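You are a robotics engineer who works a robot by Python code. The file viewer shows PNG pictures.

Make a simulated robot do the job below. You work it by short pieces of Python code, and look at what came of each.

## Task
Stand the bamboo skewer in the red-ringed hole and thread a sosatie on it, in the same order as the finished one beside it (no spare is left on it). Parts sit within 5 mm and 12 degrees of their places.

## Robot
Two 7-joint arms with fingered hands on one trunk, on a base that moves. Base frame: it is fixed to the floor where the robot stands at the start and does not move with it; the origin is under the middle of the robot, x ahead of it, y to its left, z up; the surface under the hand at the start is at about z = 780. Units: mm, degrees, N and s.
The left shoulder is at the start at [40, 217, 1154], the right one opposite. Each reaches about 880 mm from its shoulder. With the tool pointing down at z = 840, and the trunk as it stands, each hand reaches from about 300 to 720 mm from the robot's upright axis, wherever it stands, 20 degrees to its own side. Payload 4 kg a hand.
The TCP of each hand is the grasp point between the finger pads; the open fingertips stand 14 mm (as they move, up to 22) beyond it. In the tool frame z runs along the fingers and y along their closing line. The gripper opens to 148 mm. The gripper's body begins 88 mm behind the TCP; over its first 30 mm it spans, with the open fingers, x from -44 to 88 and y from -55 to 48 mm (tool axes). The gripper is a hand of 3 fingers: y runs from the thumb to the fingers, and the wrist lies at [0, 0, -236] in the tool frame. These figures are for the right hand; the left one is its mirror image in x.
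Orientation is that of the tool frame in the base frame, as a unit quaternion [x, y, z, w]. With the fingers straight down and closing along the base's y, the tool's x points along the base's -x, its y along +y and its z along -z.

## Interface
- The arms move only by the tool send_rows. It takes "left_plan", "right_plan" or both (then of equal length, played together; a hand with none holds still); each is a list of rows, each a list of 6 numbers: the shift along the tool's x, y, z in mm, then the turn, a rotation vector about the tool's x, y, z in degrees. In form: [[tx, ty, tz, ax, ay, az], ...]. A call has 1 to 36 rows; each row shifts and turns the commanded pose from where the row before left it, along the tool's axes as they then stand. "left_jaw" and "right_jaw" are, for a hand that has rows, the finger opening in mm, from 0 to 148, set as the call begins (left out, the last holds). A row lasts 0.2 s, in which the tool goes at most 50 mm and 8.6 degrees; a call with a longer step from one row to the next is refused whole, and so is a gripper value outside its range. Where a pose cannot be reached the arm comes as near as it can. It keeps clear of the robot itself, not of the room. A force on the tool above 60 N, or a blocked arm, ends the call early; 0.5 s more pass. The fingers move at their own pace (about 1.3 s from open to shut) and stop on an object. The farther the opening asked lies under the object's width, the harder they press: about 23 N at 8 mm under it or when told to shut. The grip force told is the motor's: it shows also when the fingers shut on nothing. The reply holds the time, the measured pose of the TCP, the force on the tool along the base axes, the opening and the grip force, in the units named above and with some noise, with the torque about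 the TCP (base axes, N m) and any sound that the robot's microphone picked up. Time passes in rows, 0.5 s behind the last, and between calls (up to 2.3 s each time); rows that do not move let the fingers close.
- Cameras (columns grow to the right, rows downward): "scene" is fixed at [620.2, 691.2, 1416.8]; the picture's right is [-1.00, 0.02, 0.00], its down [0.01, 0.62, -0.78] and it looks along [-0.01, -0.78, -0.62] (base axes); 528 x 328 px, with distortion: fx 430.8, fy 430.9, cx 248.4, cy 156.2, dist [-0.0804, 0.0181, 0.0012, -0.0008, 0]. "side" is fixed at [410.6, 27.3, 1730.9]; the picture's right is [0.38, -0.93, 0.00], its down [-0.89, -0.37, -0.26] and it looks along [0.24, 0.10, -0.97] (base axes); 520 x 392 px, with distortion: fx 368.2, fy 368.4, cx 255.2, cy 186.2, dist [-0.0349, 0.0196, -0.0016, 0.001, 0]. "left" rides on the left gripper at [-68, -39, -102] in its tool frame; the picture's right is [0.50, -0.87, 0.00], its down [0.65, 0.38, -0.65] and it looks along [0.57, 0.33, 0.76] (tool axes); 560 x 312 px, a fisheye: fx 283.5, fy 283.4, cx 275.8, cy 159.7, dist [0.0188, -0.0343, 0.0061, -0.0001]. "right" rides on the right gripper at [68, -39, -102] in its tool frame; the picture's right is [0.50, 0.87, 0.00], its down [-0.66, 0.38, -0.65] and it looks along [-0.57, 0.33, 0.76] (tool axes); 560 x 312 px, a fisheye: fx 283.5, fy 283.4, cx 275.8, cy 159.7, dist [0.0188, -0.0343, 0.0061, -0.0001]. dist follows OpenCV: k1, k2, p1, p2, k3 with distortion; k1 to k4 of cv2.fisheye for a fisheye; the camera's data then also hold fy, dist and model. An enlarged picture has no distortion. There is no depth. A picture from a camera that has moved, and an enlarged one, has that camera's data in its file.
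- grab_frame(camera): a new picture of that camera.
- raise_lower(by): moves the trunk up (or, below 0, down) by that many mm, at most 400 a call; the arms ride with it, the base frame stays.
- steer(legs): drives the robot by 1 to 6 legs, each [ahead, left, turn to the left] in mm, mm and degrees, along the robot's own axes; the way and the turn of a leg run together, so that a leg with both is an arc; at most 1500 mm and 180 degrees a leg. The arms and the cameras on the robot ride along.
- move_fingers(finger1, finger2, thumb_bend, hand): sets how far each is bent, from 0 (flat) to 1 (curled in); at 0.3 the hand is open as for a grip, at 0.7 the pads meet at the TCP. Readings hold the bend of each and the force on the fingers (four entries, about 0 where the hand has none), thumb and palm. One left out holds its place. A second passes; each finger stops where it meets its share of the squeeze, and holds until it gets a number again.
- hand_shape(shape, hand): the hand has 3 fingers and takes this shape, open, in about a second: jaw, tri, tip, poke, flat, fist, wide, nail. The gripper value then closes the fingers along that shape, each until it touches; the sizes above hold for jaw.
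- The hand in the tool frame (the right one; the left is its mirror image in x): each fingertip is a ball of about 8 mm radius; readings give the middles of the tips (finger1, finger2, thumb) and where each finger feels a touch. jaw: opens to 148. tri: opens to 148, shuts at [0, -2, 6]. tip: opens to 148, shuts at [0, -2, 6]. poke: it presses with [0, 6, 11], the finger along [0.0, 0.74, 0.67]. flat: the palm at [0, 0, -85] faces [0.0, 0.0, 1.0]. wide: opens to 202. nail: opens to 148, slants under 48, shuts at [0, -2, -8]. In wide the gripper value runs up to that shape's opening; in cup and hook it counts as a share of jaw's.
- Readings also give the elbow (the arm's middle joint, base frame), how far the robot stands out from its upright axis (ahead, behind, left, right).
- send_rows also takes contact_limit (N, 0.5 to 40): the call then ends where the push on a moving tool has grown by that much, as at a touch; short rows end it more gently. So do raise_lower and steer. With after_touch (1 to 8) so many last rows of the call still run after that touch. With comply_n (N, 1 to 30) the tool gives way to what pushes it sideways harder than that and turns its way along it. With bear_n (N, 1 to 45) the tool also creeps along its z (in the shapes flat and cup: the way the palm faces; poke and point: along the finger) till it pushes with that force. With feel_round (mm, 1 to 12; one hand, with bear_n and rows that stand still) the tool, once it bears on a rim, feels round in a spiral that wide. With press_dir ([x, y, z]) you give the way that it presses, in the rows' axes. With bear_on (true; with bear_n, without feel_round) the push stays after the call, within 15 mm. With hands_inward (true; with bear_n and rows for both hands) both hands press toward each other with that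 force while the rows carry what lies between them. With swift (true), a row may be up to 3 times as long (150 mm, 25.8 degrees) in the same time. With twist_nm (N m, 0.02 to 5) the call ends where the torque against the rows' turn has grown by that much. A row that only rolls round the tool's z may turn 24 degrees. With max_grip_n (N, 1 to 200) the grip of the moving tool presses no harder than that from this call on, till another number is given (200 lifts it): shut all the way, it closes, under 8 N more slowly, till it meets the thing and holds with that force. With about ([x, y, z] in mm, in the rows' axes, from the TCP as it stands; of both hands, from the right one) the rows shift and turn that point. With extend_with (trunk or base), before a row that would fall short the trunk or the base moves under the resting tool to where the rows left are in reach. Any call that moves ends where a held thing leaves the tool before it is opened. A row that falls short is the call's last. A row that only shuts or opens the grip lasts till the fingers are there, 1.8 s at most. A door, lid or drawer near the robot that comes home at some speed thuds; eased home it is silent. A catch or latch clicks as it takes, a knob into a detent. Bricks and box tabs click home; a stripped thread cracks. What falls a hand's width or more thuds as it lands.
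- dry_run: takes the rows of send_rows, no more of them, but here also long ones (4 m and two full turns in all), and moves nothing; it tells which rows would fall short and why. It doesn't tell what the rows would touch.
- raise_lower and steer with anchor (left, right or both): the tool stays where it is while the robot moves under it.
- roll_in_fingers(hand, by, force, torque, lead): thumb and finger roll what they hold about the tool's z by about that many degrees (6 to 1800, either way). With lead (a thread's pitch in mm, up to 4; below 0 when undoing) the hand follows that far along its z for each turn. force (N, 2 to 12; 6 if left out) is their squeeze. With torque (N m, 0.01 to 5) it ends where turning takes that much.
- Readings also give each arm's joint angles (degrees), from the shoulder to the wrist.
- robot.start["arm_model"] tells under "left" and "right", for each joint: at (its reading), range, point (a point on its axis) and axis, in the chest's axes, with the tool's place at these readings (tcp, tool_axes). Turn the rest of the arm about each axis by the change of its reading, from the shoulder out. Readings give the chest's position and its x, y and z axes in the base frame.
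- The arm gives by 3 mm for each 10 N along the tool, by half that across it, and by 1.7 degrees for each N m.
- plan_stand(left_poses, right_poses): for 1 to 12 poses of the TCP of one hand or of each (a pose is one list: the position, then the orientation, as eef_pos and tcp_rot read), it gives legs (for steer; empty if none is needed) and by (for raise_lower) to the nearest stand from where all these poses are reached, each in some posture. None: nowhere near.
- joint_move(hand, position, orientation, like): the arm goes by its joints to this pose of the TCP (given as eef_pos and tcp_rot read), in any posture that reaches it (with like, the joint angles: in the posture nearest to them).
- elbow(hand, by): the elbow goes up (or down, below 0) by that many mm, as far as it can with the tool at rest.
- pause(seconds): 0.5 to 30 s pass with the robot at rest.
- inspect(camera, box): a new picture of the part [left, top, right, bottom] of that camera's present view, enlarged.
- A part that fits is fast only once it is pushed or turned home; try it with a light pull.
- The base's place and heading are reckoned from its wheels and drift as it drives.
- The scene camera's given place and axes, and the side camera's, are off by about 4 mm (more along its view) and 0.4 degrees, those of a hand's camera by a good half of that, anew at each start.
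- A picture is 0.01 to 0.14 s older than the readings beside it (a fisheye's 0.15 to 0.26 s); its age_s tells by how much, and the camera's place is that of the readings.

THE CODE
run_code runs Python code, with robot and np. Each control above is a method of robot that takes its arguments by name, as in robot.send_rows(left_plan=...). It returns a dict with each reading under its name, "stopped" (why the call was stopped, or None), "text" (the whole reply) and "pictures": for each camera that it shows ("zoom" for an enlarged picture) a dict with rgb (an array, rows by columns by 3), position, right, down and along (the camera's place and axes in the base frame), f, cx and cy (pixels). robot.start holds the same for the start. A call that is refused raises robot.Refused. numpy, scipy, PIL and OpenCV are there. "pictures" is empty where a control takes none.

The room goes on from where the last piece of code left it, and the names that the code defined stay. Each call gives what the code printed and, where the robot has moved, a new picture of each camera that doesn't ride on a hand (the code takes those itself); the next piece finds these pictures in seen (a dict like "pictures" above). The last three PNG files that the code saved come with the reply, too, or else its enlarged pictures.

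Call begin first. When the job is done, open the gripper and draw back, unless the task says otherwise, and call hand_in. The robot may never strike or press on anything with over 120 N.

Request:
begin()

```text
The code runs in /workdir/runs/start0.
time: 0.0
left_eef_pos: [559.3, 260.1, 1080.9]
left_tcp_rot: [0.0, 1.0, 0.0, 0.0]
left_force: [0.3, -0.1, -0.6]
left_moment: [-0.03, -0.02, 0.0]
left_gripper_width: 147.7
left_grasp_force: 0.1
left_shape: jaw
left_bend: [0.3, 0.3, 0.3]
left_finger forces: [0.0, 0.0, 0.1, 0.1, 0.0, 0.1]
left_fingertips: [[-71.6, 41.3, 6.0], [70.7, 41.4, 6.0], [-0.2, -82.0, 5.7]]
left_joint angles: [116.6, 36.8, -106.3, 77.9, -108.3, 116.0, -89.8]
left_elbow: [321.7, 413.5, 1286.7]
right_eef_pos: [434.7, -128.3, 1118.9]
right_tcp_rot: [0.001, 1.0, 0.001, -0.001]
right_force: [-1.5, -0.1, -0.4]
right_moment: [0.02, -0.02, 0.01]
right_gripper_width: 148.0
right_grasp_force: 0.0
right_shape: jaw
right_bend: [0.3, 0.3, 0.3]
right_finger forces: [0.1, 0.1, 0.0, 0.1, 0.0, 0.0]
right_fingertips: [[71.4, 40.8, 5.4], [-70.8, 40.2, 5.9], [-0.3, -82.2, 6.3]]
right_joint angles: [111.1, 31.5, -80.7, 104.5, -115.0, 131.5, 119.5]
right_elbow: [344.7, -381.9, 1273.4]
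trunk travel left (down, up): [-325.0, 181.0]
robot x, y, heading: [-0.1, 2.6, -0.1]
stands out: [654.0, 276.0, 489.0, 448.0]
chest position: [5.9, 0.2, 1153.6]
chest axes: [[1.0, 0.0, -0.0048], [0.0, 1.0, -0.0004], [0.0048, 0.0004, 1.0]]
at 0 s; pictures: scene, side
```

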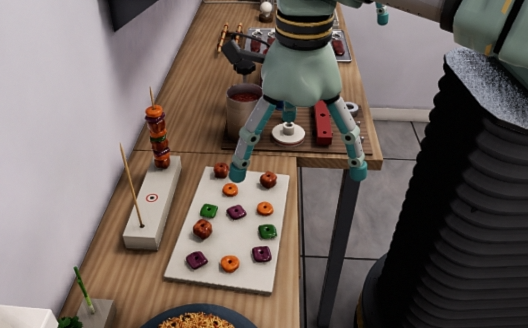

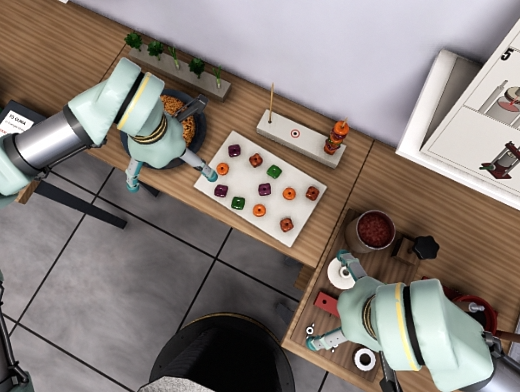

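```python
import json
from PIL import Image
print(robot.start.keys())
print(robot.start['arm_model'])
for k,v in robot.start['pictures'].items():
    print(k,{a:b for a,b in v.items() if a!='rgb'})
r=robot.inspect(camera='scene',box=[100,70,210,260])
print({a:b for a,b in r['pictures']['zoom'].items() if a!='rgb'}, r['pictures']['zoom']['rgb'].shape)
z1=r['pictures']['zoom']
r=robot.inspect(camera='side',box=[240,70,370,180])
z2=r['pictures']['zoom']
print({a:b for a,b in r['pictures']['zoom'].items() if a!='rgb'}, r['pictures']['zoom']['rgb'].shape)
r=robot.inspect(camera='side',box=[185,120,335,255])
z3=r['pictures']['zoom']
print(r['text'])
```

```text
dict_keys(['stopped', 'text', 'time', 'left_eef_pos', 'left_tcp_rot', 'left_force', 'left_moment', 'left_gripper_width', 'left_grasp_force', 'left_shape', 'left_bend', 'left_finger forces', 'left_fingertips', 'left_joint angles', 'left_elbow', 'right_eef_pos', 'right_tcp_rot', 'right_force', 'right_moment', 'right_gripper_width', 'right_grasp_force', 'right_shape', 'right_bend', 'right_finger forces', 'right_fingertips', 'right_joint angles', 'right_elbow', 'trunk travel left (down, up)', 'robot x, y, heading', 'stands out', 'chest position', 'chest axes', 'pictures', 'arm_model'])
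{'left': {'at': [116.63, 36.77, -106.28, 77.9, -108.3, 116.03, -89.76], 'range': [[-66.0, 170.0], [-23.0, 147.0], [-147.0, 147.0], [2.0, 144.0], [-164.0, 164.0], [-164.0, 164.0], [-172.0, 172.0]], 'point': [[34.5, 146.0, 1.1], [34.5, 216.1, 1.1], [112.8, 281.7, 40.8], [314.6, 411.6, 133.8], [400.5, 378.3, 152.0], [546.8, 260.0, 168.2], [547.3, 260.0, 113.2]], 'axis': [[0.0, -1.0, -0.0004], [-0.4525, -0.0003, 0.8918], [-0.7144, -0.5984, -0.3627], [0.2846, 0.225, -0.9319], [-0.7748, 0.6264, -0.0854], [-0.0008, 0.8657, 0.5005], [-0.0087, -0.0004, 1.0]], 'slides': [False, False, False, False, False, False, False], 'tcp': [548.9, 260.1, -67.5], 'tool_axes': [[-1.0, -0.0001, -0.0087], [-0.0001, 1.0, 0.0004], [0.0087, 0.0004, -1.0]]}, 'right': {'at': [111.07, 31.51, -80.69, 104.52, -115.03, 131.49, 119.51], 'range': [[-66.0, 170.0], [-23.0, 147.0], [-147.0, 147.0], [2.0, 144.0], [-164.0, 164.0], [-164.0, 164.0], [-172.0, 172.0]], 'point': [[34.5, -146.9, 0.9], [34.5, -217.0, 0.9], [121.5, -274.3, 34.9], [337.2, -382.6, 124.3], [382.0, -307.5, 158.2], [421.5, -128.9, 205.4], [422.0, -128.8, 150.4]], 'axis': [[0.0, -1.0, -0.0004], [0.364, 0.0004, -0.9314], [0.7941, -0.5228, 0.3101], [-0.4379, -0.1382, 0.8883], [0.2089, 0.9454, 0.2501], [-0.4212, 0.755, -0.5025], [0.0087, 0.0018, -1.0]], 'slides': [False, False, False, False, False, False, False], 'tcp': [423.5, -128.5, -30.3], 'tool_axes': [[-1.0, 0.0013, -0.0087], [0.0013, 1.0, 0.0018], [0.0087, 0.0018, -1.0]]}}
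scene {'position': array([ 620.2,  691.2, 1416.8]), 'right': array([-0.9998,  0.0173,  0.    ]), 'down': array([ 0.0108,  0.624 , -0.7813]), 'along': array([-0.0135, -0.7812, -0.6241]), 'f': 430.8, 'cx': 248.4, 'cy': 156.2, 'fy': 430.9, 'dist': array([-0.0804,  0.0181,  0.0012, -0.0008,  0.    ]), 'model': 'radial', 'age_s': 0.119}
right {'position': array([ 364.9, -168.3, 1219.5]), 'right': array([-4.995e-01,  8.663e-01,  5.000e-04]), 'down': array([0.6559, 0.3778, 0.6535]), 'along': array([ 0.5659,  0.3268, -0.7569]), 'f': 283.5, 'cx': 275.8, 'cy': 159.7, 'fy': 283.4, 'dist': array([ 0.0188, -0.0343,  0.0061, -0.0001]), 'model': 'fisheye', 'age_s': 0.247}
left {'position': array([ 627.2,  222.1, 1181.1]), 'right': array([-5.012e-01, -8.653e-01,  4.000e-04]), 'down': array([-0.654 ,  0.3791,  0.6546]), 'along': array([-0.5666,  0.3279, -0.7559]), 'f': 283.5, 'cx': 275.8, 'cy': 159.7, 'fy': 283.4, 'dist': array([ 0.0188, -0.0343,  0.0061, -0.0001]), 'model': 'fisheye', 'age_s': 0.228}
side {'position': array([ 410.6,   27.3, 1730.9]), 'right': array([ 0.38 , -0.925,  0.   ]), 'down': array([-0.8939, -0.3672, -0.2569]), 'along': array([ 0.2377,  0.0976, -0.9664]), 'f': 368.2, 'cx': 255.2, 'cy': 186.2, 'fy': 368.4, 'dist': array([-0.0349,  0.0196, -0.0016,  0.001 ,  0.    ]), 'model': 'radial', 'age_s': 0.129}
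{'position': array([ 620.2,  691.2, 1416.8]), 'right': array([-0.9998,  0.0173,  0.    ]), 'down': array([ 0.0108,  0.624 , -0.7813]), 'along': array([-0.0135, -0.7812, -0.6241]), 'f': 735.5, 'cx': 425.0, 'cy': 149.0, 'age_s': 0.119} (328, 528, 3)
{'position': array([ 410.6,   27.3, 1730.9]), 'right': array([ 0.38 , -0.925,  0.   ]), 'down': array([-0.8939, -0.3672, -0.2569]), 'along': array([ 0.2377,  0.0976, -0.9664]), 'f': 1306.7, 'cx': 82.6, 'cy': 413.4, 'age_s': 0.129} (392, 520, 3)
2.90 times; it has an f, cx and cy of its own
at 0 s; pictures: 002_zoom.png, 003_zoom.png, 004_zoom.png
```

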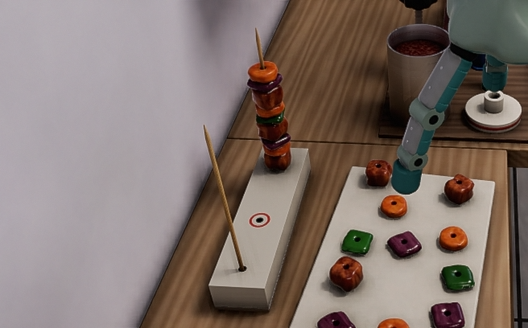

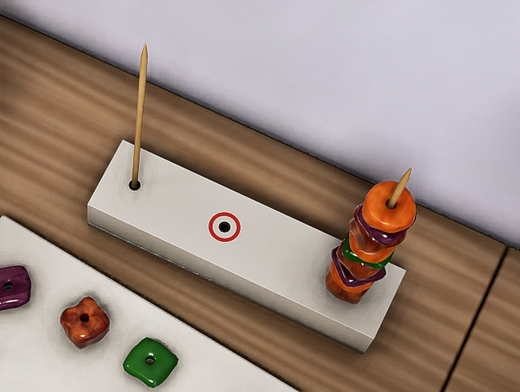

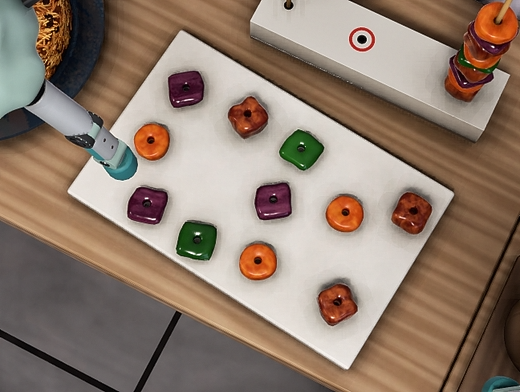

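```python
import cv2
from scipy.spatial.transform import Rotation as Rot
def save(p,name,s=1):
    im=Image.fromarray(np.asarray(p['rgb']).astype(np.uint8))
    if s!=1: im=im.resize((int(im.width*s),int(im.height*s)),Image.LANCZOS)
    im.save(name)
zs=robot.inspect(camera='scene',box=[130,85,190,175])['pictures']['zoom']
save(zs,'a.png',2)
l=robot.grab_frame(camera='left')['pictures']['left']; save(l,'l.png',2)
rr=robot.grab_frame(camera='right')['pictures']['right']; save(rr,'r.png',2)
def ray(p,u,v):
    f=p['f']; fy=p.get('fy',f)
    pt=np.array([[[u,v]]],float)
    K=np.array([[f,0,p['cx']],[0,fy,p['cy']],[0,0,1.]])
    m=p.get('model')
    if m=='fisheye':
        x,y=cv2.fisheye.undistortPoints(pt,K,np.array(p['dist'],float))[0,0]
    elif m=='radial':
        x,y=cv2.undistortPoints(pt,K,np.array(p['dist'],float))[0,0]
    else:
        x,y=(u-p['cx'])/f,(v-p['cy'])/fy
    d=x*np.array(p['right'])+y*np.array(p['down'])+np.array(p['along'])
    return np.array(p['position'],float),d/np.linalg.norm(d)
def onz(p,u,v,z):
    o,d=ray(p,u,v); return o+d*(z-o[2])/d[2]
def tri(*obs):
    A=np.zeros((3,3));b=np.zeros(3);rs=[]
    for p,u,v in obs:
        o,d=ray(p,u,v);M=np.eye(3)-np.outer(d,d);A+=M;b+=M@o;rs.append((o,d))
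    X=np.linalg.solve(A,b)
    return X,[round(float(np.linalg.norm(np.cross(X-o,d))),2) for o,d in rs]
def proj(p,X):
    X=np.atleast_2d(np.array(X,float))-np.array(p['position'])
    c=np.stack([X@np.array(p['right']),X@np.array(p['down']),X@np.array(p['along'])],1)
    f=p['f']; fy=p.get('fy',f)
    K=np.array([[f,0,p['cx']],[0,fy,p['cy']],[0,0,1.]])
    m=p.get('model')
    if m=='fisheye':
        return cv2.fisheye.projectPoints(c[None],np.zeros(3),np.zeros(3),K,np.array(p['dist'],float))[0].reshape(-1,2)
    d=np.array(p['dist'],float) if m=='radial' else np.zeros(5)
    return cv2.projectPoints(c,np.zeros(3),np.zeros(3),K,d)[0].reshape(-1,2)
np.set_printoptions(precision=2,suppress=True)
print('red',tri((z1,259.5,220),(z2,224.5,227)))
print('hole',tri((z1,242,269),(z2,134.5,185)))
print('tip',tri((z1,205.5,125),(z2,145.5,44)))
print('fin tip',tri((z1,256,28),(z2,410.5,168)))
print('orange',tri((z1,394,204),(z3,345,212)))
print('corner',tri((z1,353,167),(z3,454,192)))
```

```text
red (array([803.4 ,  75.87, 824.57]), [3.17, 3.17])
hole (array([810.11, 150.54, 823.92]), [2.83, 2.83])
tip (array([ 812.76,  152.26, 1018.43]), [2.91, 2.91])
fin tip (array([ 795.32,  -23.22, 1019.55]), [2.97, 2.97])
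orange (array([650.13,  32.68, 807.14]), [3.78, 3.78])
corner (array([706.66, -51.81, 796.43]), [4.95, 4.95])
at 0 s; pictures: a.png, l.png, r.png
```

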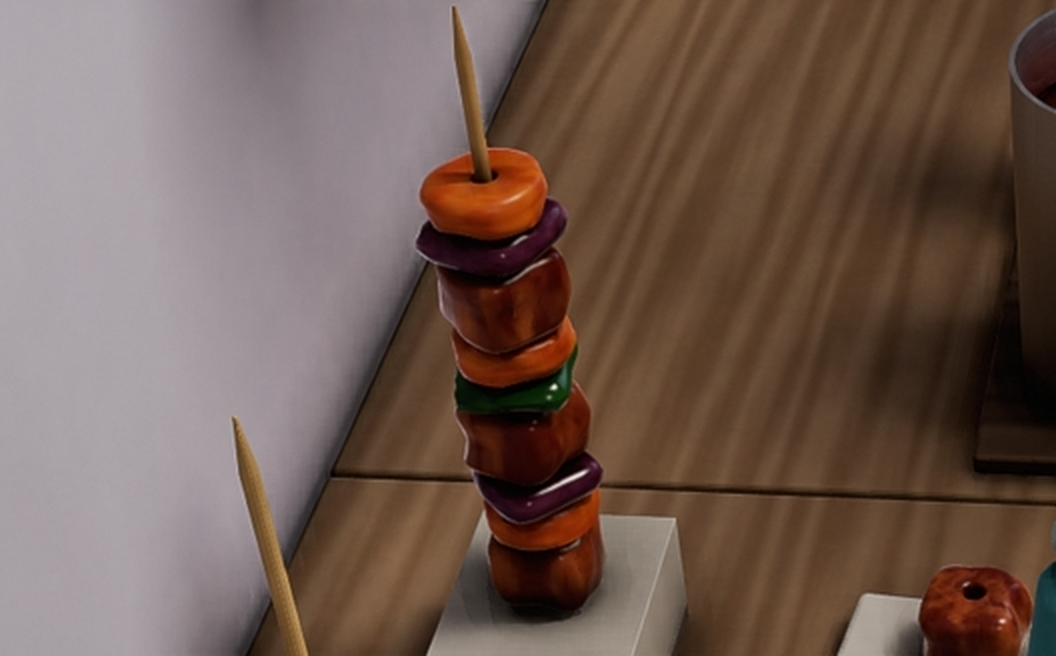

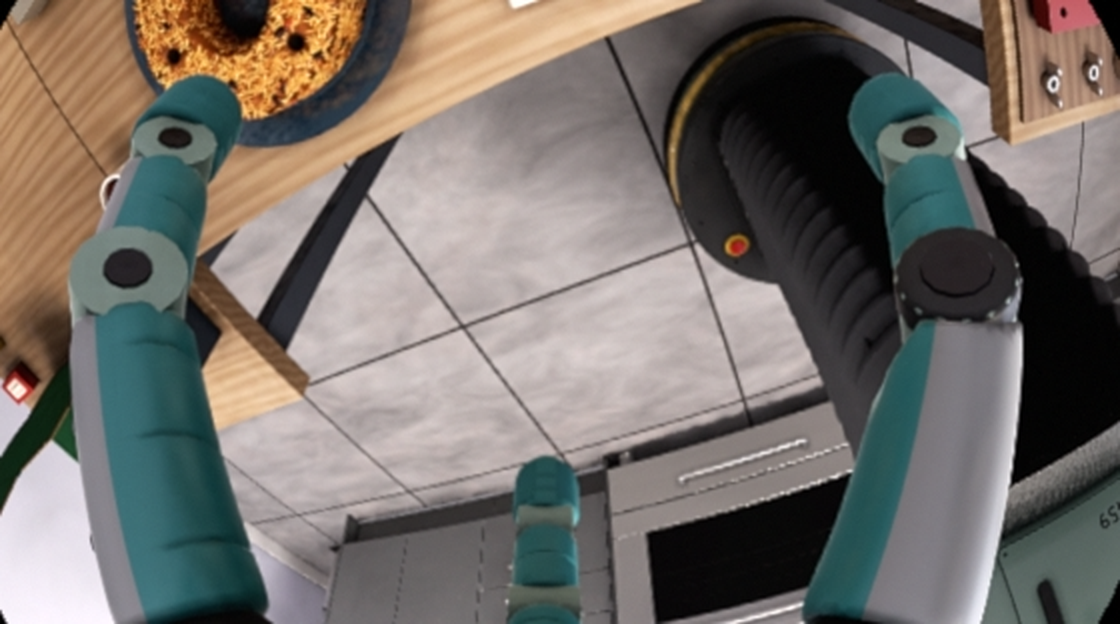

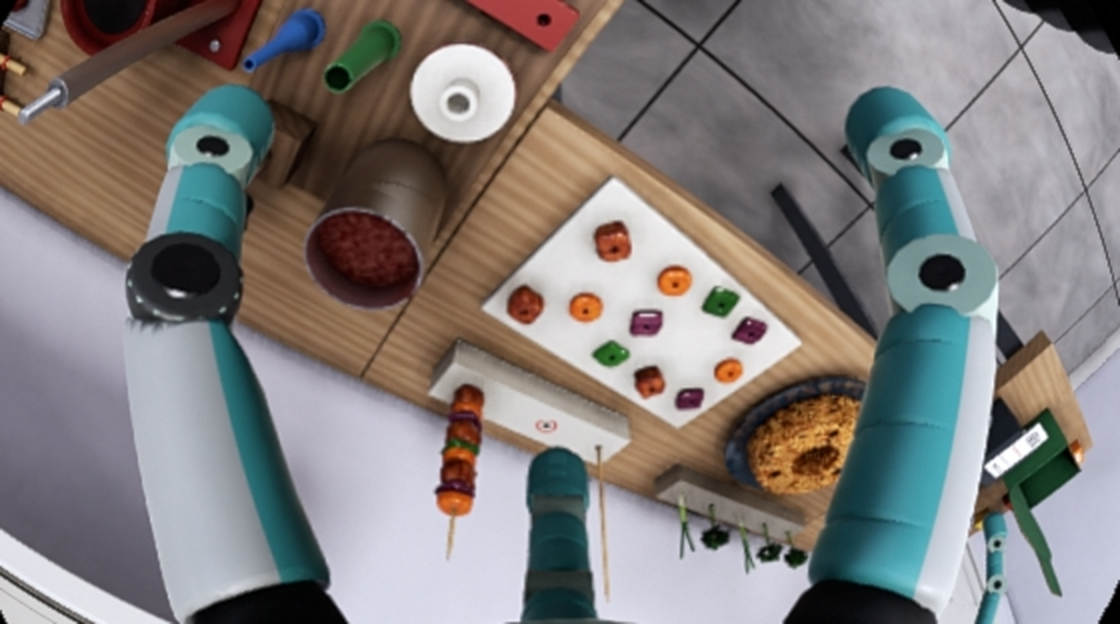

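```python
import time
S=robot.start['pictures']['side'];C=robot.start['pictures']['scene']
for n,(u,v) in dict(edge1=(170,190),edge2=(310,262),t2corner=(283,345),t2b=(330,372),wall=(372,140),wall2=(130,25),pot=(375,230),bowl=(165,135)).items():
    print(n,onz(S,u,v,780))
pcs=dict(onion1=(185,88),meat1=(248,115),pep1=(301,148),apr1=(151,140),onion2=(147,203),pep2=(196,239),onion3=(272,200),apr2=(258,260),apr3=(345,212),meat2=(413,210),meat3=(337,303))
for n,(u,v) in pcs.items(): print(n,onz(z3,u,v,815 if 'meat' in n else 805))
for u,v in [(181,31),(454,192),(347,367),(68,191)]: print(onz(z3,u,v,795))
r=robot.inspect(camera='right',box=[200,160,330,310]); save(r['pictures']['zoom'],'a.png',2)
r=robot.inspect(camera='side',box=[310,105,370,165]); save(r['pictures']['zoom'],'b.png',2)
r=robot.inspect(camera='scene',box=[175,155,295,285]); save(r['pictures']['zoom'],'c.png',2)
```

```text
edge1 [548.19 329.88 780.  ]
edge2 [513.1  -81.04 780.  ]
t2corner [303.08 -89.25 780.  ]
t2b [ 289.07 -214.6   780.  ]
wall [ 889.83 -125.83  780.  ]
wall2 [969.25 670.24 780.  ]
pot [ 653.69 -209.44  780.  ]
bowl [685.24 411.5  780.  ]
onion1 [708.44 210.64 805.  ]
meat1 [703.02 145.62 815.  ]
pep1 [695.26  90.37 805.  ]
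apr1 [650.45 219.48 805.  ]
onion2 [594.87 199.05 805.  ]
pep2 [581.19 145.53 805.  ]
onion3 [640.01  96.48 805.  ]
apr2 [584.54  87.44 805.  ]
apr3 [654.53  31.96 805.  ]
meat2 [676.47 -23.09 815.  ]
meat3 [573.59   9.31 815.  ]
[762.89 238.67 795.  ]
[712.26 -52.87 795.  ]
[528.12 -19.3  795.  ]
[579.89 271.82 795.  ]
at 0 s; pictures: a.png, b.png, c.png
```

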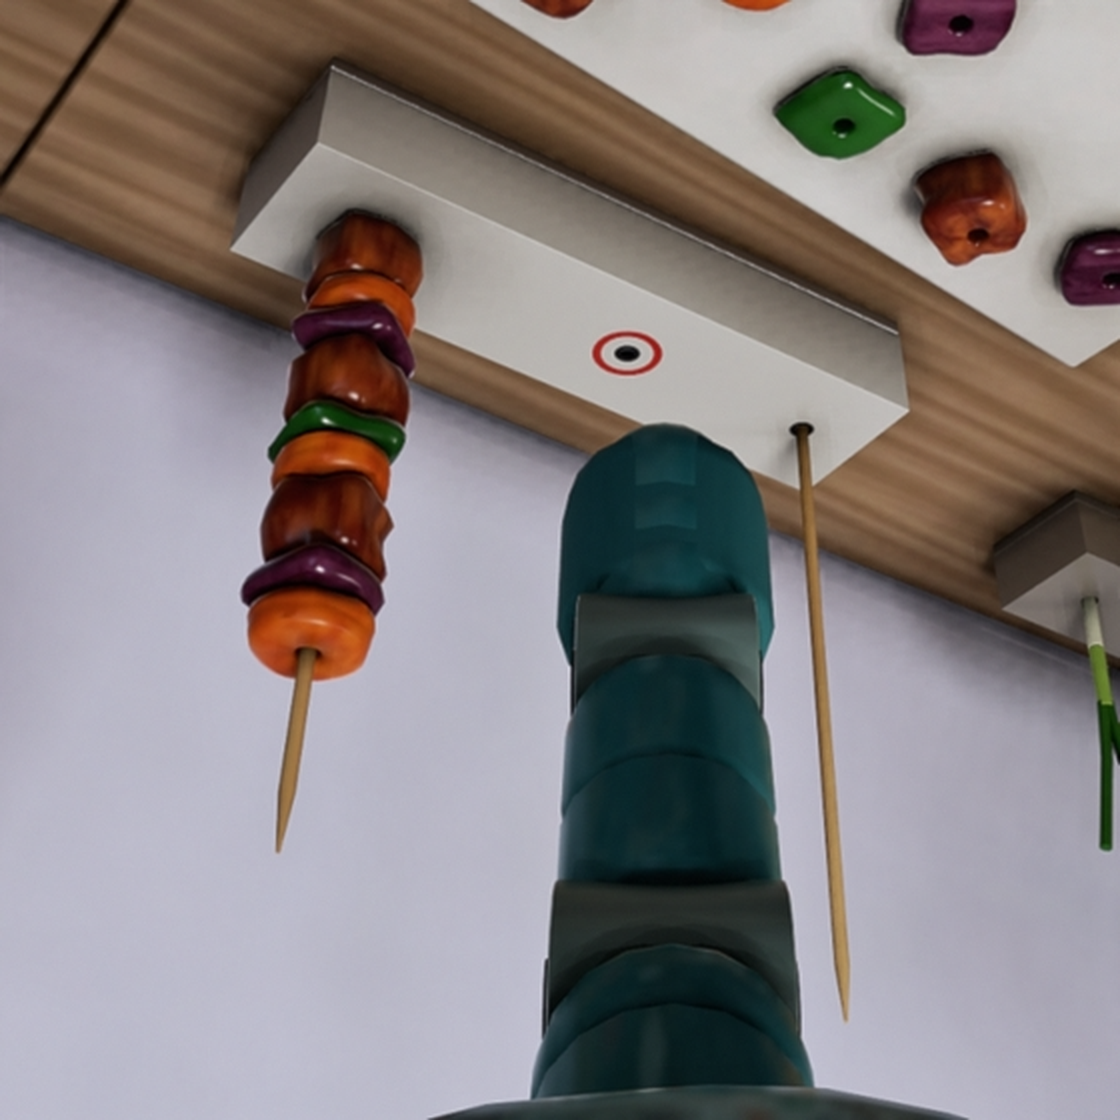

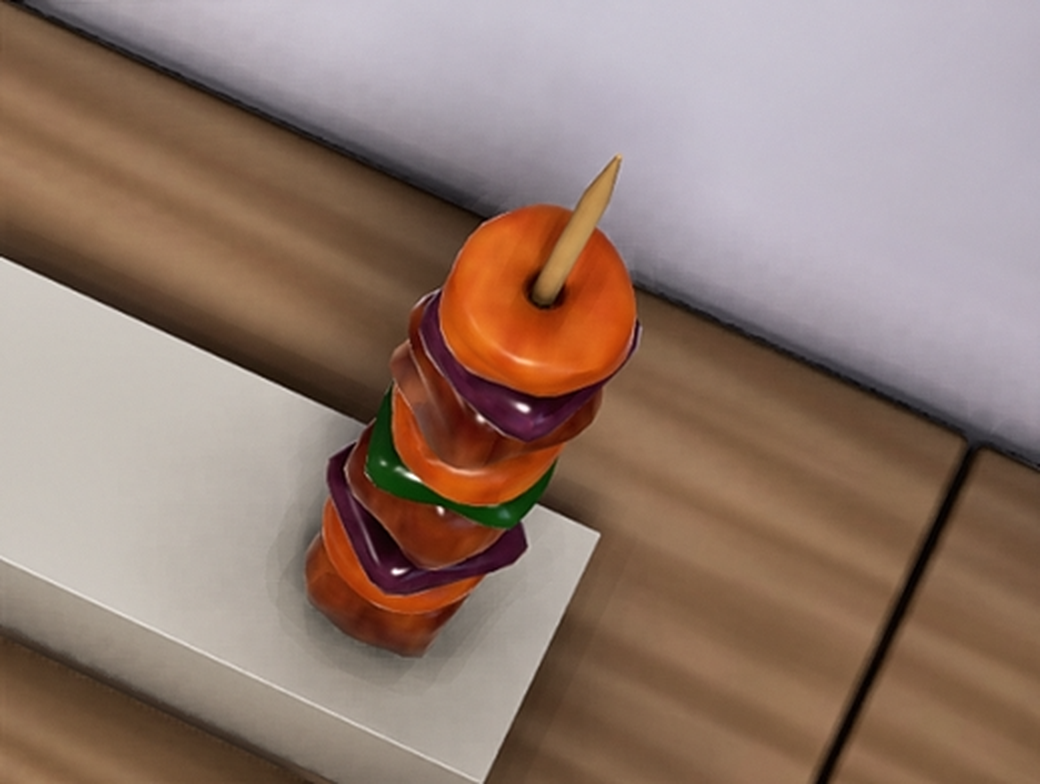

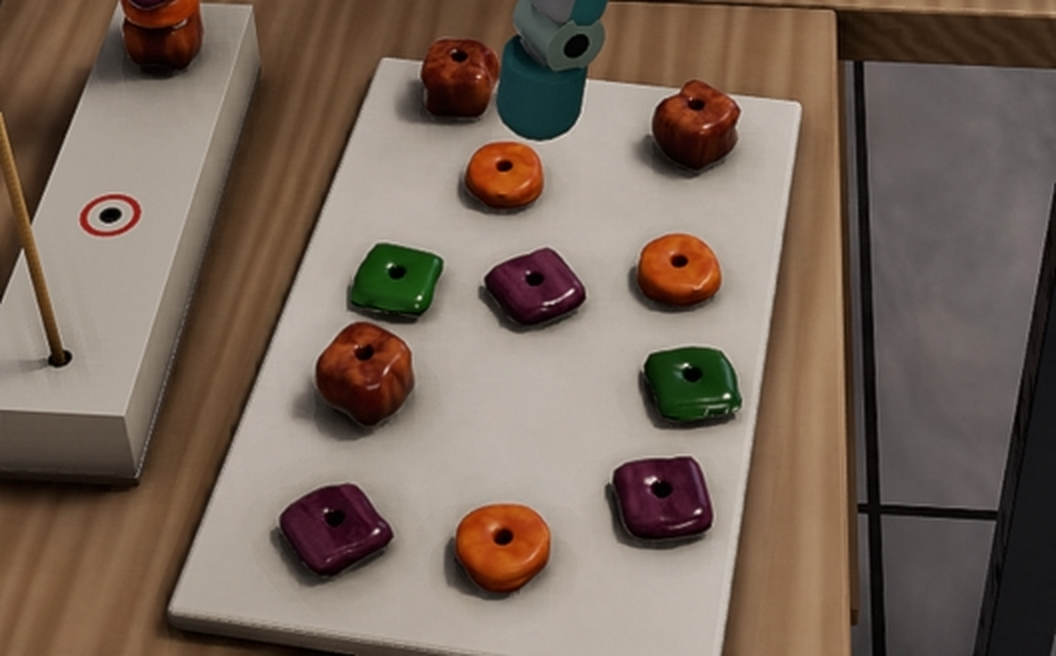

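```python
print('t2 leg top',onz(C,350,175,745),'bottom?',onz(C,326,325,100), onz(C,326,325,0))
L0=l;R0=rr
print('left cam leg foot',onz(L0,133,170,0), 'top',onz(L0,190,70,600))
print('side leg foot',onz(S,125,225,0),onz(S,157,193,0))
print('right cam leg',onz(R0,390,94,0))
print('base front',onz(S,235,315,250))
for sh in ['tip','nail','tri','jaw']:
    r=robot.hand_shape(shape=sh,hand='right')
    print(sh,r['right_gripper_width'],r['right_fingertips'],r['right_bend'])
    for w in [60,45,30,15,5]:
        r=robot.send_rows(right_plan=[[0]*6],right_jaw=w)
        print('  ',w,r['right_gripper_width'],r['right_fingertips'],r['right_bend'])
        if w==30 and sh!='tri':
            save(robot.grab_frame(camera='right')['pictures']['right'],sh+'.png',1.5)
print(r['text'])
```

```text
t2 leg top [365.05 -73.96 745.  ] bottom? [349.57 -56.11 100.  ] [ 329.02 -112.86    0.  ]
left cam leg foot [ 114.34 1546.18    0.  ] top [517.69 507.13 600.  ]
side leg foot [423.96 702.57  -0.  ] [623.34 630.18   0.  ]
right cam leg [611.41 637.89   0.  ]
base front [273.69  54.76 250.  ]
tip 148.0 [[71.4, 40.8, 5.4], [-70.8, 40.2, 5.9], [-0.3, -82.2, 6.3]] [0.3, 0.3, 0.3]
   60 59.0 [[33.6, 19.6, 5.5], [-33.3, 18.5, 5.5], [0.3, -36.9, 6.0]] [0.54, 0.54, 0.54]
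   45 43.5 [[23.3, 14.6, 5.3], [-24.2, 14.3, 5.5], [-0.2, -27.9, 5.7]] [0.6, 0.6, 0.58]
   30 29.5 [[18.9, 10.9, 5.9], [-18.7, 11.7, 6.0], [0.0, -23.6, 5.9]] [0.62, 0.62, 0.62]
   15 15.2 [[13.2, 6.9, 5.6], [-13.3, 7.2, 4.9], [0.5, -14.9, 5.5]] [0.67, 0.67, 0.66]
   5 7.1 [[7.6, 3.7, 4.3], [-7.7, 3.6, 4.1], [0.1, -9.3, 4.7]] [0.7, 0.7, 0.68]
nail 140.0 [[69.3, 39.7, 7.7], [-69.9, 40.3, 6.6], [0.3, -80.9, 5.3]] [0.31, 0.31, 0.32]
   60 57.7 [[31.6, 19.1, -1.1], [-32.0, 18.3, -1.2], [-0.5, -37.8, -0.6]] [0.56, 0.56, 0.47]
   45 46.2 [[25.2, 15.6, -8.2], [-25.0, 14.5, -7.8], [0.3, -30.9, -8.0]] [0.63, 0.63, 0.5]
   30 29.3 [[20.1, 11.3, -7.1], [-20.2, 11.3, -8.2], [0.1, -23.1, -8.4]] [0.67, 0.67, 0.55]
   15 14.8 [[10.1, 6.9, -8.8], [-11.0, 7.0, -8.7], [0.0, -14.1, -8.8]] [0.73, 0.73, 0.6]
   5 4.9 [[9.0, 4.6, -8.1], [-9.4, 4.4, -8.8], [-0.1, -9.4, -9.1]] [0.74, 0.74, 0.62]
tri 139.8 [[68.6, 40.6, 7.8], [-69.4, 40.3, 7.1], [-0.2, -79.0, 6.3]] [0.31, 0.31, 0.33]
   60 59.8 [[31.7, 19.1, 6.0], [-32.1, 18.9, 6.3], [0.2, -36.7, 6.3]] [0.54, 0.54, 0.54]
   45 45.2 [[26.3, 14.6, 6.6], [-25.8, 15.3, 5.6], [-0.3, -31.8, 5.7]] [0.58, 0.58, 0.58]
   30 29.9 [[17.4, 10.0, 5.0], [-17.4, 9.9, 4.9], [1.0, -22.3, 5.2]] [0.64, 0.64, 0.62]
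   15 14.9 [[10.9, 5.7, 4.2], [-9.5, 5.4, 4.9], [-0.2, -12.6, 4.3]] [0.68, 0.69, 0.66]
   5 7.7 [[5.5, 2.1, 2.4], [-4.9, 3.0, 2.5], [-0.4, -7.1, 3.8]] [0.71, 0.71, 0.69]
jaw 138.9 [[67.2, 39.3, 8.0], [-68.8, 40.2, 6.8], [0.1, -78.8, 6.8]] [0.32, 0.31, 0.33]
   60 58.9 [[33.5, 18.1, 6.2], [-31.7, 18.2, 5.6], [0.5, -38.2, 6.6]] [0.54, 0.54, 0.54]
   45 44.3 [[26.1, 15.0, 5.8], [-25.9, 15.3, 5.3], [-0.5, -29.5, 5.9]] [0.58, 0.58, 0.58]
   30 30.7 [[19.5, 11.2, 5.4], [-18.7, 10.8, 4.6], [-0.1, -23.0, 5.9]] [0.63, 0.63, 0.62]
   15 14.5 [[7.4, 4.1, 0.8], [-6.8, 4.5, 3.5], [0.2, -11.3, 4.4]] [0.71, 0.71, 0.66]
   5 6.3 [[6.1, 2.3, 4.8], [-6.5, 3.4, 4.0], [0.4, -8.0, 4.2]] [0.71, 0.71, 0.68]
time: 33.6
left_eef_pos: [559.1, 260.1, 1081.1]
left_tcp_rot: [0.0, 1.0, 0.0, -0.001]
left_force: [0.4, 0.0, 0.3]
left_mean force: [0.4, 0.06, -0.05]
left_moment: [-0.01, -0.04, 0.01]
left_gripper_width: 147.7
left_grasp_force: 0.0
left_shape: jaw
left_bend: [0.3, 0.3, 0.3]
left_finger forces: [0.1, 0.0, 0.0, 0.0, 0.0, 0.1]
left_fingertips: [[-71.6, 41.3, 6.0], [70.7, 41.4, 6.0], [-0.2, -82.0, 5.7]]
left_joint angles: [116.7, 36.8, -106.3, 77.9, -108.3, 116.1, -89.8]
left_elbow: [321.7, 413.5, 1286.7]
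right_eef_pos: [432.9, -127.5, 1120.0]
right_tcp_rot: [0.001, 1.0, 0.0, -0.001]
right_force: [0.0, -0.3, -0.2]
right_mean force: [-0.11, 0.11, 0.04]
right_moment: [-0.01, 0.01, -0.02]
right_gripper_width: 6.3
right_grasp_force: 0.0
right_shape: jaw
right_bend: [0.71, 0.71, 0.68]
right_finger forces: [0.0, 0.0, 0.1, 0.0, 0.0, 0.0]
right_fingertips: [[6.1, 2.3, 4.8], [-6.5, 3.4, 4.0], [0.4, -8.0, 4.2]]
right_joint angles: [111.2, 31.5, -80.6, 104.6, -114.9, 131.7, 119.6]
right_elbow: [343.5, -380.6, 1278.4]
right joints allow a turn about the tool's z of: [70.0, -290.0]
trunk travel left (down, up): [-325.0, 181.0]
robot x, y, heading: [-0.1, 2.6, -0.1]
stands out: [654.0, 276.0, 489.0, 448.0]
chest position: [5.9, 0.3, 1153.6]
chest axes: [[1.0, 0.0, -0.0048], [0.0, 1.0, -0.0004], [0.0048, 0.0004, 1.0]]
at 34 s; pictures: scene, side, tip.png, nail.png, jaw.png
```

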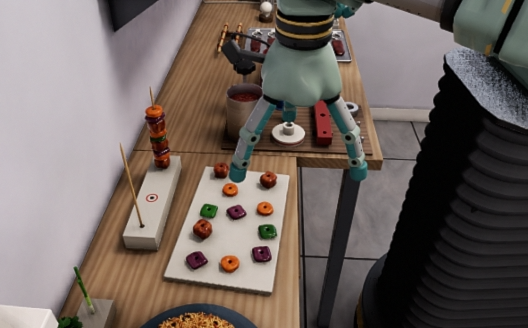

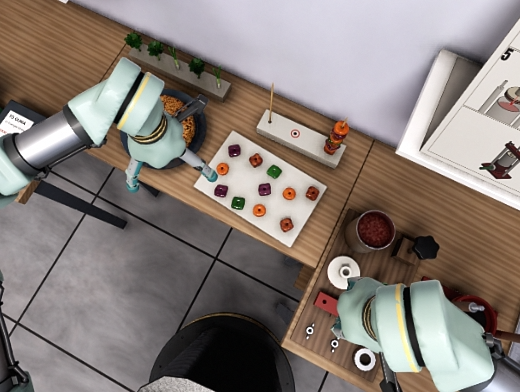

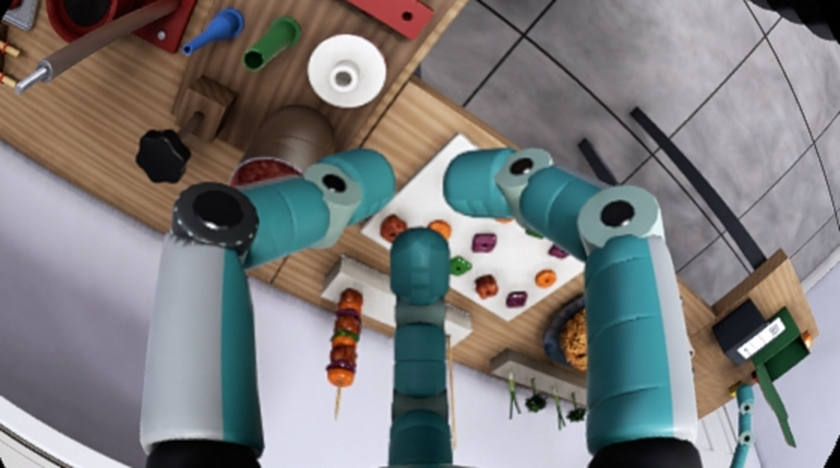

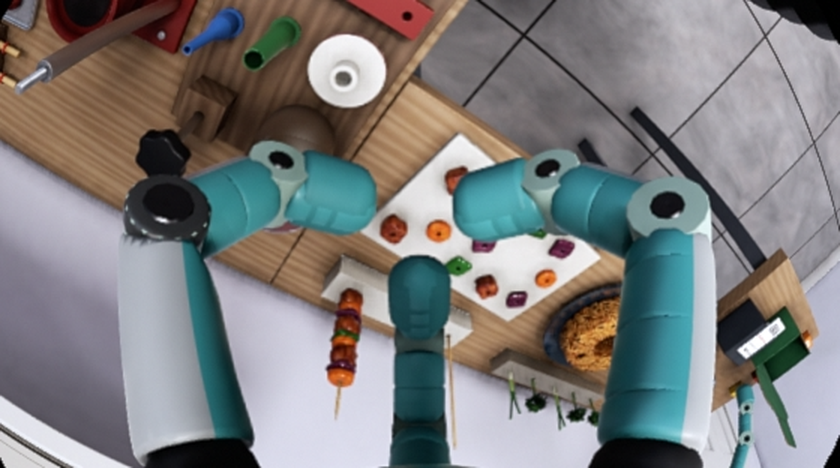

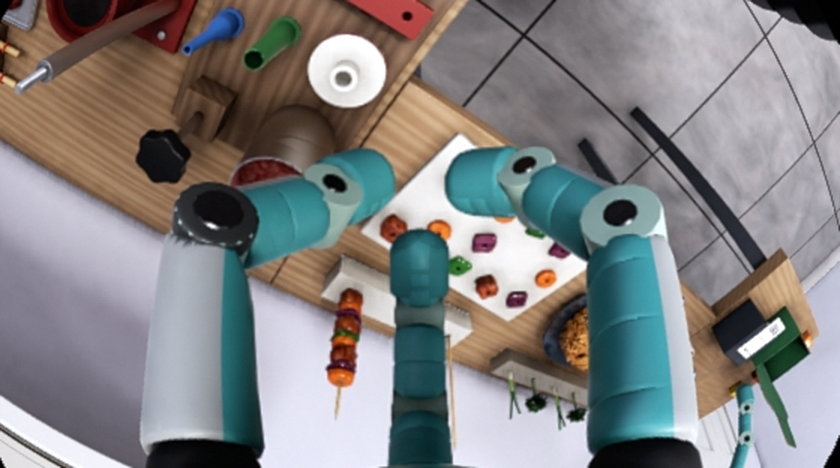

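```python
last=r
def call(name,**k):
    global last
    r=getattr(robot,name)(**k)
    if 'right_eef_pos' in r: last=r
    if r.get('stopped'): print('STOPPED:',r['stopped'])
    for ln in r['text'].split('\n'):
        if any(w in ln.lower() for w in ['sound','thud','click','heard','short','crack']): print('  >>',ln)
    return r
def pose(h='right',r=None):
    r=r or last
    return np.array(r[h+'_eef_pos'],float),Rot.from_quat(r[h+'_tcp_rot']).as_matrix()
RD=Rot.from_quat([0,1,0,0]).as_matrix()
def Rz(a): return Rot.from_euler('z',a,degrees=True).as_matrix()
def down(yaw): return Rz(yaw)@RD
def rows_to(p0,R0,p1,R1,step=30,astep=6,ease=True):
    d=np.array(p1,float)-p0; rv=Rot.from_matrix(R0.T@R1).as_rotvec(degrees=True)
    n=max(1,int(np.ceil(max(np.linalg.norm(d)/step,np.linalg.norm(rv)/astep))))
    s=np.linspace(0,1,n+1)
    if ease and n>=3:
        w=np.array([.33,.67]+[1]*(n-1)+[.67,.33]); s=np.r_[0,np.cumsum(w)/w.sum()]
    rows=[]
    for a,b in zip(s[:-1],s[1:]):
        Ra=R0@Rot.from_rotvec(rv*a,degrees=True).as_matrix()
        rows.append([float(x) for x in np.r_[Ra.T@d*(b-a),rv*(b-a)]])
    return rows
def goto(p,R=None,h='right',step=30,astep=6,jaw=None,hold=1,**k):
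    p0,R0=pose(h)
    rows=rows_to(p0,R0,p,R0 if R is None else R,step,astep)+[[0]*6]*hold
    while rows:
        kk={h+'_plan':rows[:36]}; rows=rows[36:]
        if jaw is not None: kk[h+'_jaw']=jaw
        r=call('send_rows',**kk,**k)
        if r.get('stopped'): break
    return r
def st(h='right'):
    p,R=pose(h); e=Rot.from_matrix(R@RD.T).as_euler('xyz',degrees=True)
    print(h,'p',p,'rpy',e,'F',last[h+'_force'],'mF',last.get(h+'_mean force'),'w',last[h+'_gripper_width'],'g',last[h+'_grasp_force'])
goto([340,340,1080],RD,h='left',jaw=60); st('left'); print(last['left_elbow'],last['left_joint angles'],last['stands out'])
r=call('steer',legs=[[0,200,0],[170,50,0],[0,0,20]])
print(r['text'])
```

```text
left p [ 337.8  340.3 1078.8] rpy [-0.11  0.11 -0.  ] F [0.2, 0.2, -0.1] mF None w 59.0 g 0.1
[161.2, 547.8, 1252.4] [131.0, 69.7, -104.6, 125.1, -109.8, 126.8, -78.8] [491.0, 276.0, 621.0, 447.0]
time: 41.4
left_eef_pos: [367.5, 683.7, 1079.6]
left_tcp_rot: [-0.175, 0.985, 0.0, -0.001]
left_force: [0.0, 0.9, -0.4]
left_moment: [0.01, -0.01, 0.01]
left_gripper_width: 59.0
left_grasp_force: 0.0
left_shape: jaw
left_bend: [0.54, 0.54, 0.54]
left_finger forces: [0.1, 0.0, 0.1, 0.0, 0.0, 0.0]
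left_fingertips: [[-32.5, 19.0, 5.9], [31.9, 19.3, 5.6], [0.1, -38.1, 6.5]]
left_joint angles: [131.0, 69.6, -104.6, 125.0, -109.7, 126.8, -78.8]
left_elbow: [127.0, 819.3, 1250.5]
right_eef_pos: [618.2, 275.8, 1119.6]
right_tcp_rot: [-0.174, 0.985, 0.0, -0.001]
right_force: [-0.8, 0.2, -0.1]
right_moment: [0.02, 0.01, -0.03]
right_gripper_width: 5.2
right_grasp_force: 0.0
right_shape: jaw
right_bend: [0.69, 0.69, 0.68]
right_finger forces: [0.0, 0.0, 0.0, 0.0, 0.1, 0.0]
right_fingertips: [[8.8, 4.9, 6.0], [-9.3, 5.0, 6.1], [-0.2, -9.6, 5.1]]
right_joint angles: [111.2, 31.5, -80.8, 104.4, -114.9, 131.6, 119.3]
right_elbow: [619.0, 7.0, 1277.1]
trunk travel left (down, up): [-325.0, 181.0]
robot x, y, heading: [165.5, 247.3, 20.2]
stands out: [492.0, 276.0, 620.0, 448.0]
chest position: [170.3, 249.3, 1152.9]
chest axes: [[0.9388, 0.3444, -0.0042], [-0.3444, 0.9388, -0.0004], [0.0038, 0.0018, 1.0]]
at 41 s; pictures: scene, side
```

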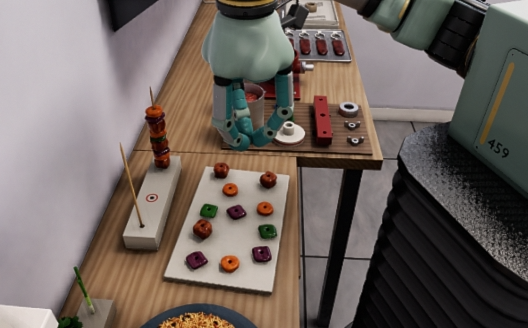

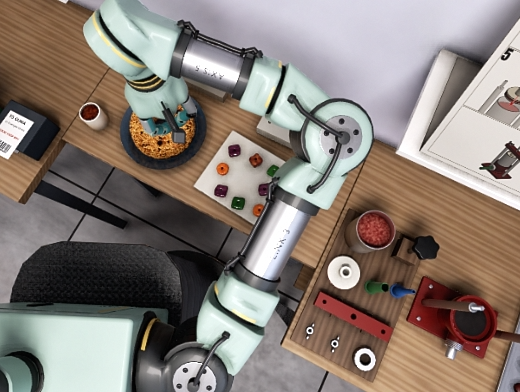

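```python
def dry(poses,h='right'):
    p0,R0=pose(h);rows=[]
    for p,R in poses:
        rows+=rows_to(p0,R0,p,R,step=150,astep=30,ease=False);p0,R0=np.array(p,float),R
    return robot.dry_run(**{h+'_plan':rows})['text']
print(dry([([810,150,1080],down(0)),([810,150,950],down(0)),([803,76,1080],down(0)),([803,76,930],down(0)),([700,100,1060],down(0)),([574,9,806],down(0)),([650,220,806],down(0))]))
r=goto([640,110,1060],down(0),jaw=148,hold=3);st();print(last['right_joint angles'],last['right_elbow'],last['right joints allow a turn about the tool\'s z of'])
views={}
def grab(name,cam='right',s=2):
    r=robot.grab_frame(camera=cam);p=r['pictures'][cam]
    views[name]=p
    if s: save(p,name+'.png',s)
    return p
p=grab('v1');print({a:b for a,b in p.items() if a!='rgb'})
print(proj(p,[[803,76,824],[810,150,824],[812,152,1018]]))
```

```text
every row is in reach
right fingertips at the last pose, as now bent (base frame): [[640.0, 226.0, 800.0], [658.0, 226.0, 800.0], [649.0, 211.0, 801.0]]
right p [ 637.8  109.2 1060.5] rpy [0.34 0.23 0.  ] F [0.1, 0.1, -0.8] mF [-0.11, -0.42, -0.35] w 147.1 g 0.1
[106.9, 59.3, -83.0, 118.5, -119.4, 131.2, 124.4] [570.7, -153.6, 1220.2] [70.0, -300.0]
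{'position': array([ 570.1,   69.2, 1162.4]), 'right': array([-0.5 ,  0.87,  0.01]), 'down': array([0.66, 0.37, 0.65]), 'along': array([ 0.56,  0.33, -0.76]), 'f': 283.5, 'cx': 275.8, 'cy': 159.7, 'fy': 283.4, 'dist': array([ 0.02, -0.03,  0.01, -0.  ]), 'model': 'fisheye', 'age_s': 0.23}
[[196.98 113.59]
 [241.15 137.3 ]
 [226.58 254.39]]
at 44 s; pictures: scene, side, v1.png
```

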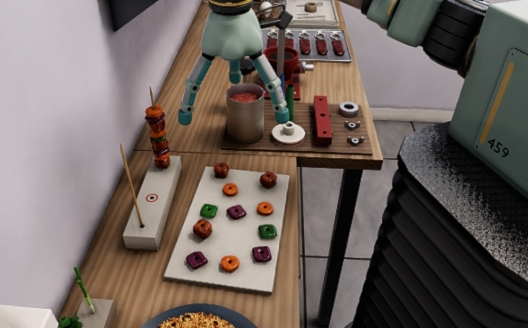

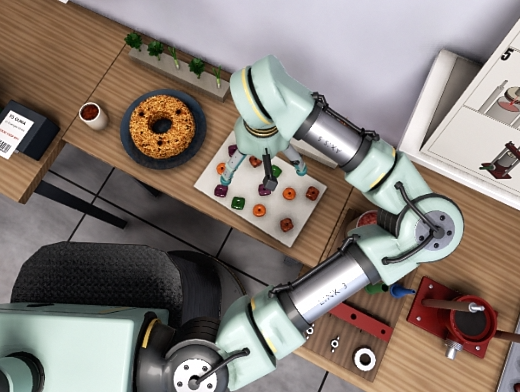

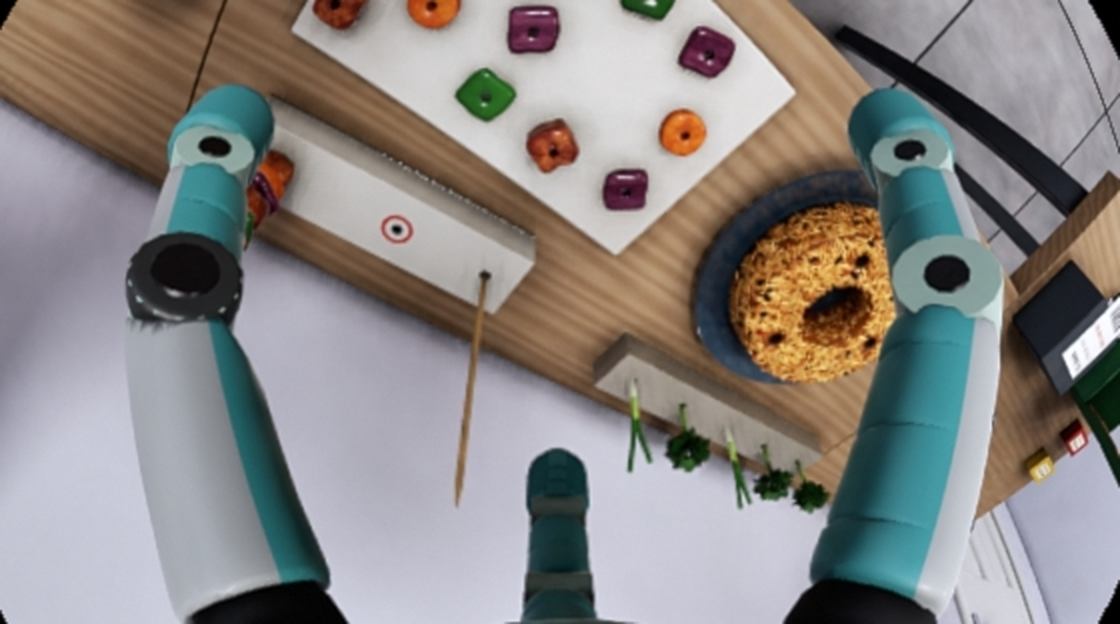

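```python
def zoom(X,cam='right',half=26,base=None):
    p=base or robot.grab_frame(camera=cam)['pictures'][cam]
    u,v=proj(p,X)[0];H,W=p['rgb'].shape[:2]
    if not(5<u<W-5 and 5<v<H-5): return None
    hw=half*W/H
    b=[int(max(0,u-hw)),int(max(0,v-half)),int(min(W,u+hw)),int(min(H,v+half))]
    r=robot.inspect(camera=cam,box=b);z=r['pictures']['zoom'];z['_r']={k:v for k,v in r.items() if k!='pictures'}
    return z
F0=dict(red=[803,76,824],tip=[812,152,1018],ftip=[795,-23,1019],hole=[810,150,824])
cal=[]
def calview(p,yaw,R=None):
    goto(p,down(yaw) if R is None else R,hold=3)
    call('pause',seconds=0.6);st()
    P=pose();b=robot.grab_frame(camera='right')['pictures']['right']
    cal.append(dict(P=P,b=b,z={k:zoom(X,base=b) for k,X in F0.items()}))
def sheet(ims,name,cols=4,size=None):
    ims=[np.asarray(i,np.uint8) for i in ims]
    h,w=size or ims[0].shape[:2]
    out=np.zeros((h*((len(ims)+cols-1)//cols),w*cols,3),np.uint8)
    for i,im in enumerate(ims):
        out[i//cols*h:(i//cols+1)*h,i%cols*w:(i%cols+1)*w]=cv2.resize(im,(w,h),interpolation=cv2.INTER_CUBIC)
    Image.fromarray(out).save(name)
t=time.time()
calview([740,90,1070],0)
calview([790,140,1070],0)
calview([790,90,1070],-45)
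calview([780,60,1070],60)
print(time.time()-t)
blank=np.zeros((312,560,3),np.uint8)
sheet([c['z'][k]['rgb'] if c['z'][k] else blank for c in cal for k in ['red','tip','ftip']],'a.png',3)
sheet([c['b']['rgb'] for c in cal],'b.png',2)
print({a:b for a,b in cal[0]['z']['red'].items() if a!='rgb'})
```

```text
right p [ 741.2   90.5 1070.9] rpy [-0.23 -0.23  0.  ] F [-0.2, 0.3, -0.5] mF [-0.15, 0.15, -0.15] w 147.1 g 0.0
right p [ 789.3  141.6 1069.9] rpy [-0.23 -0.23  0.  ] F [0.5, -0.5, 0.0] mF [0.33, 0.07, 0.12] w 147.1 g 0.0
right p [ 788.7   88.2 1070. ] rpy [  0.12   0.3  -45.18] F [0.0, 0.6, -0.2] mF [-0.3, 0.16, 0.19] w 147.1 g 0.1
right p [ 781.5   61.2 1069.7] rpy [ 0.02  0.26 60.41] F [-0.2, -0.3, 0.9] mF [0.06, 0.31, 0.15] w 147.1 g 0.0
34.6121084690094
{'position': array([ 673.3,   51.1, 1172.5]), 'right': array([-0.5 ,  0.87, -0.01]), 'down': array([0.65, 0.38, 0.65]), 'along': array([ 0.57,  0.32, -0.76]), 'f': 1531.8, 'cx': 476.9, 'cy': 889.0, 'age_s': 0.232, '_r': {'stopped': None, 'text': '5.40 times; it has an f, cx and cy of its own', '5.40 times; it has an f, cx and cy of its own': ''}}
at 58 s; pictures: scene, side, b.png
```

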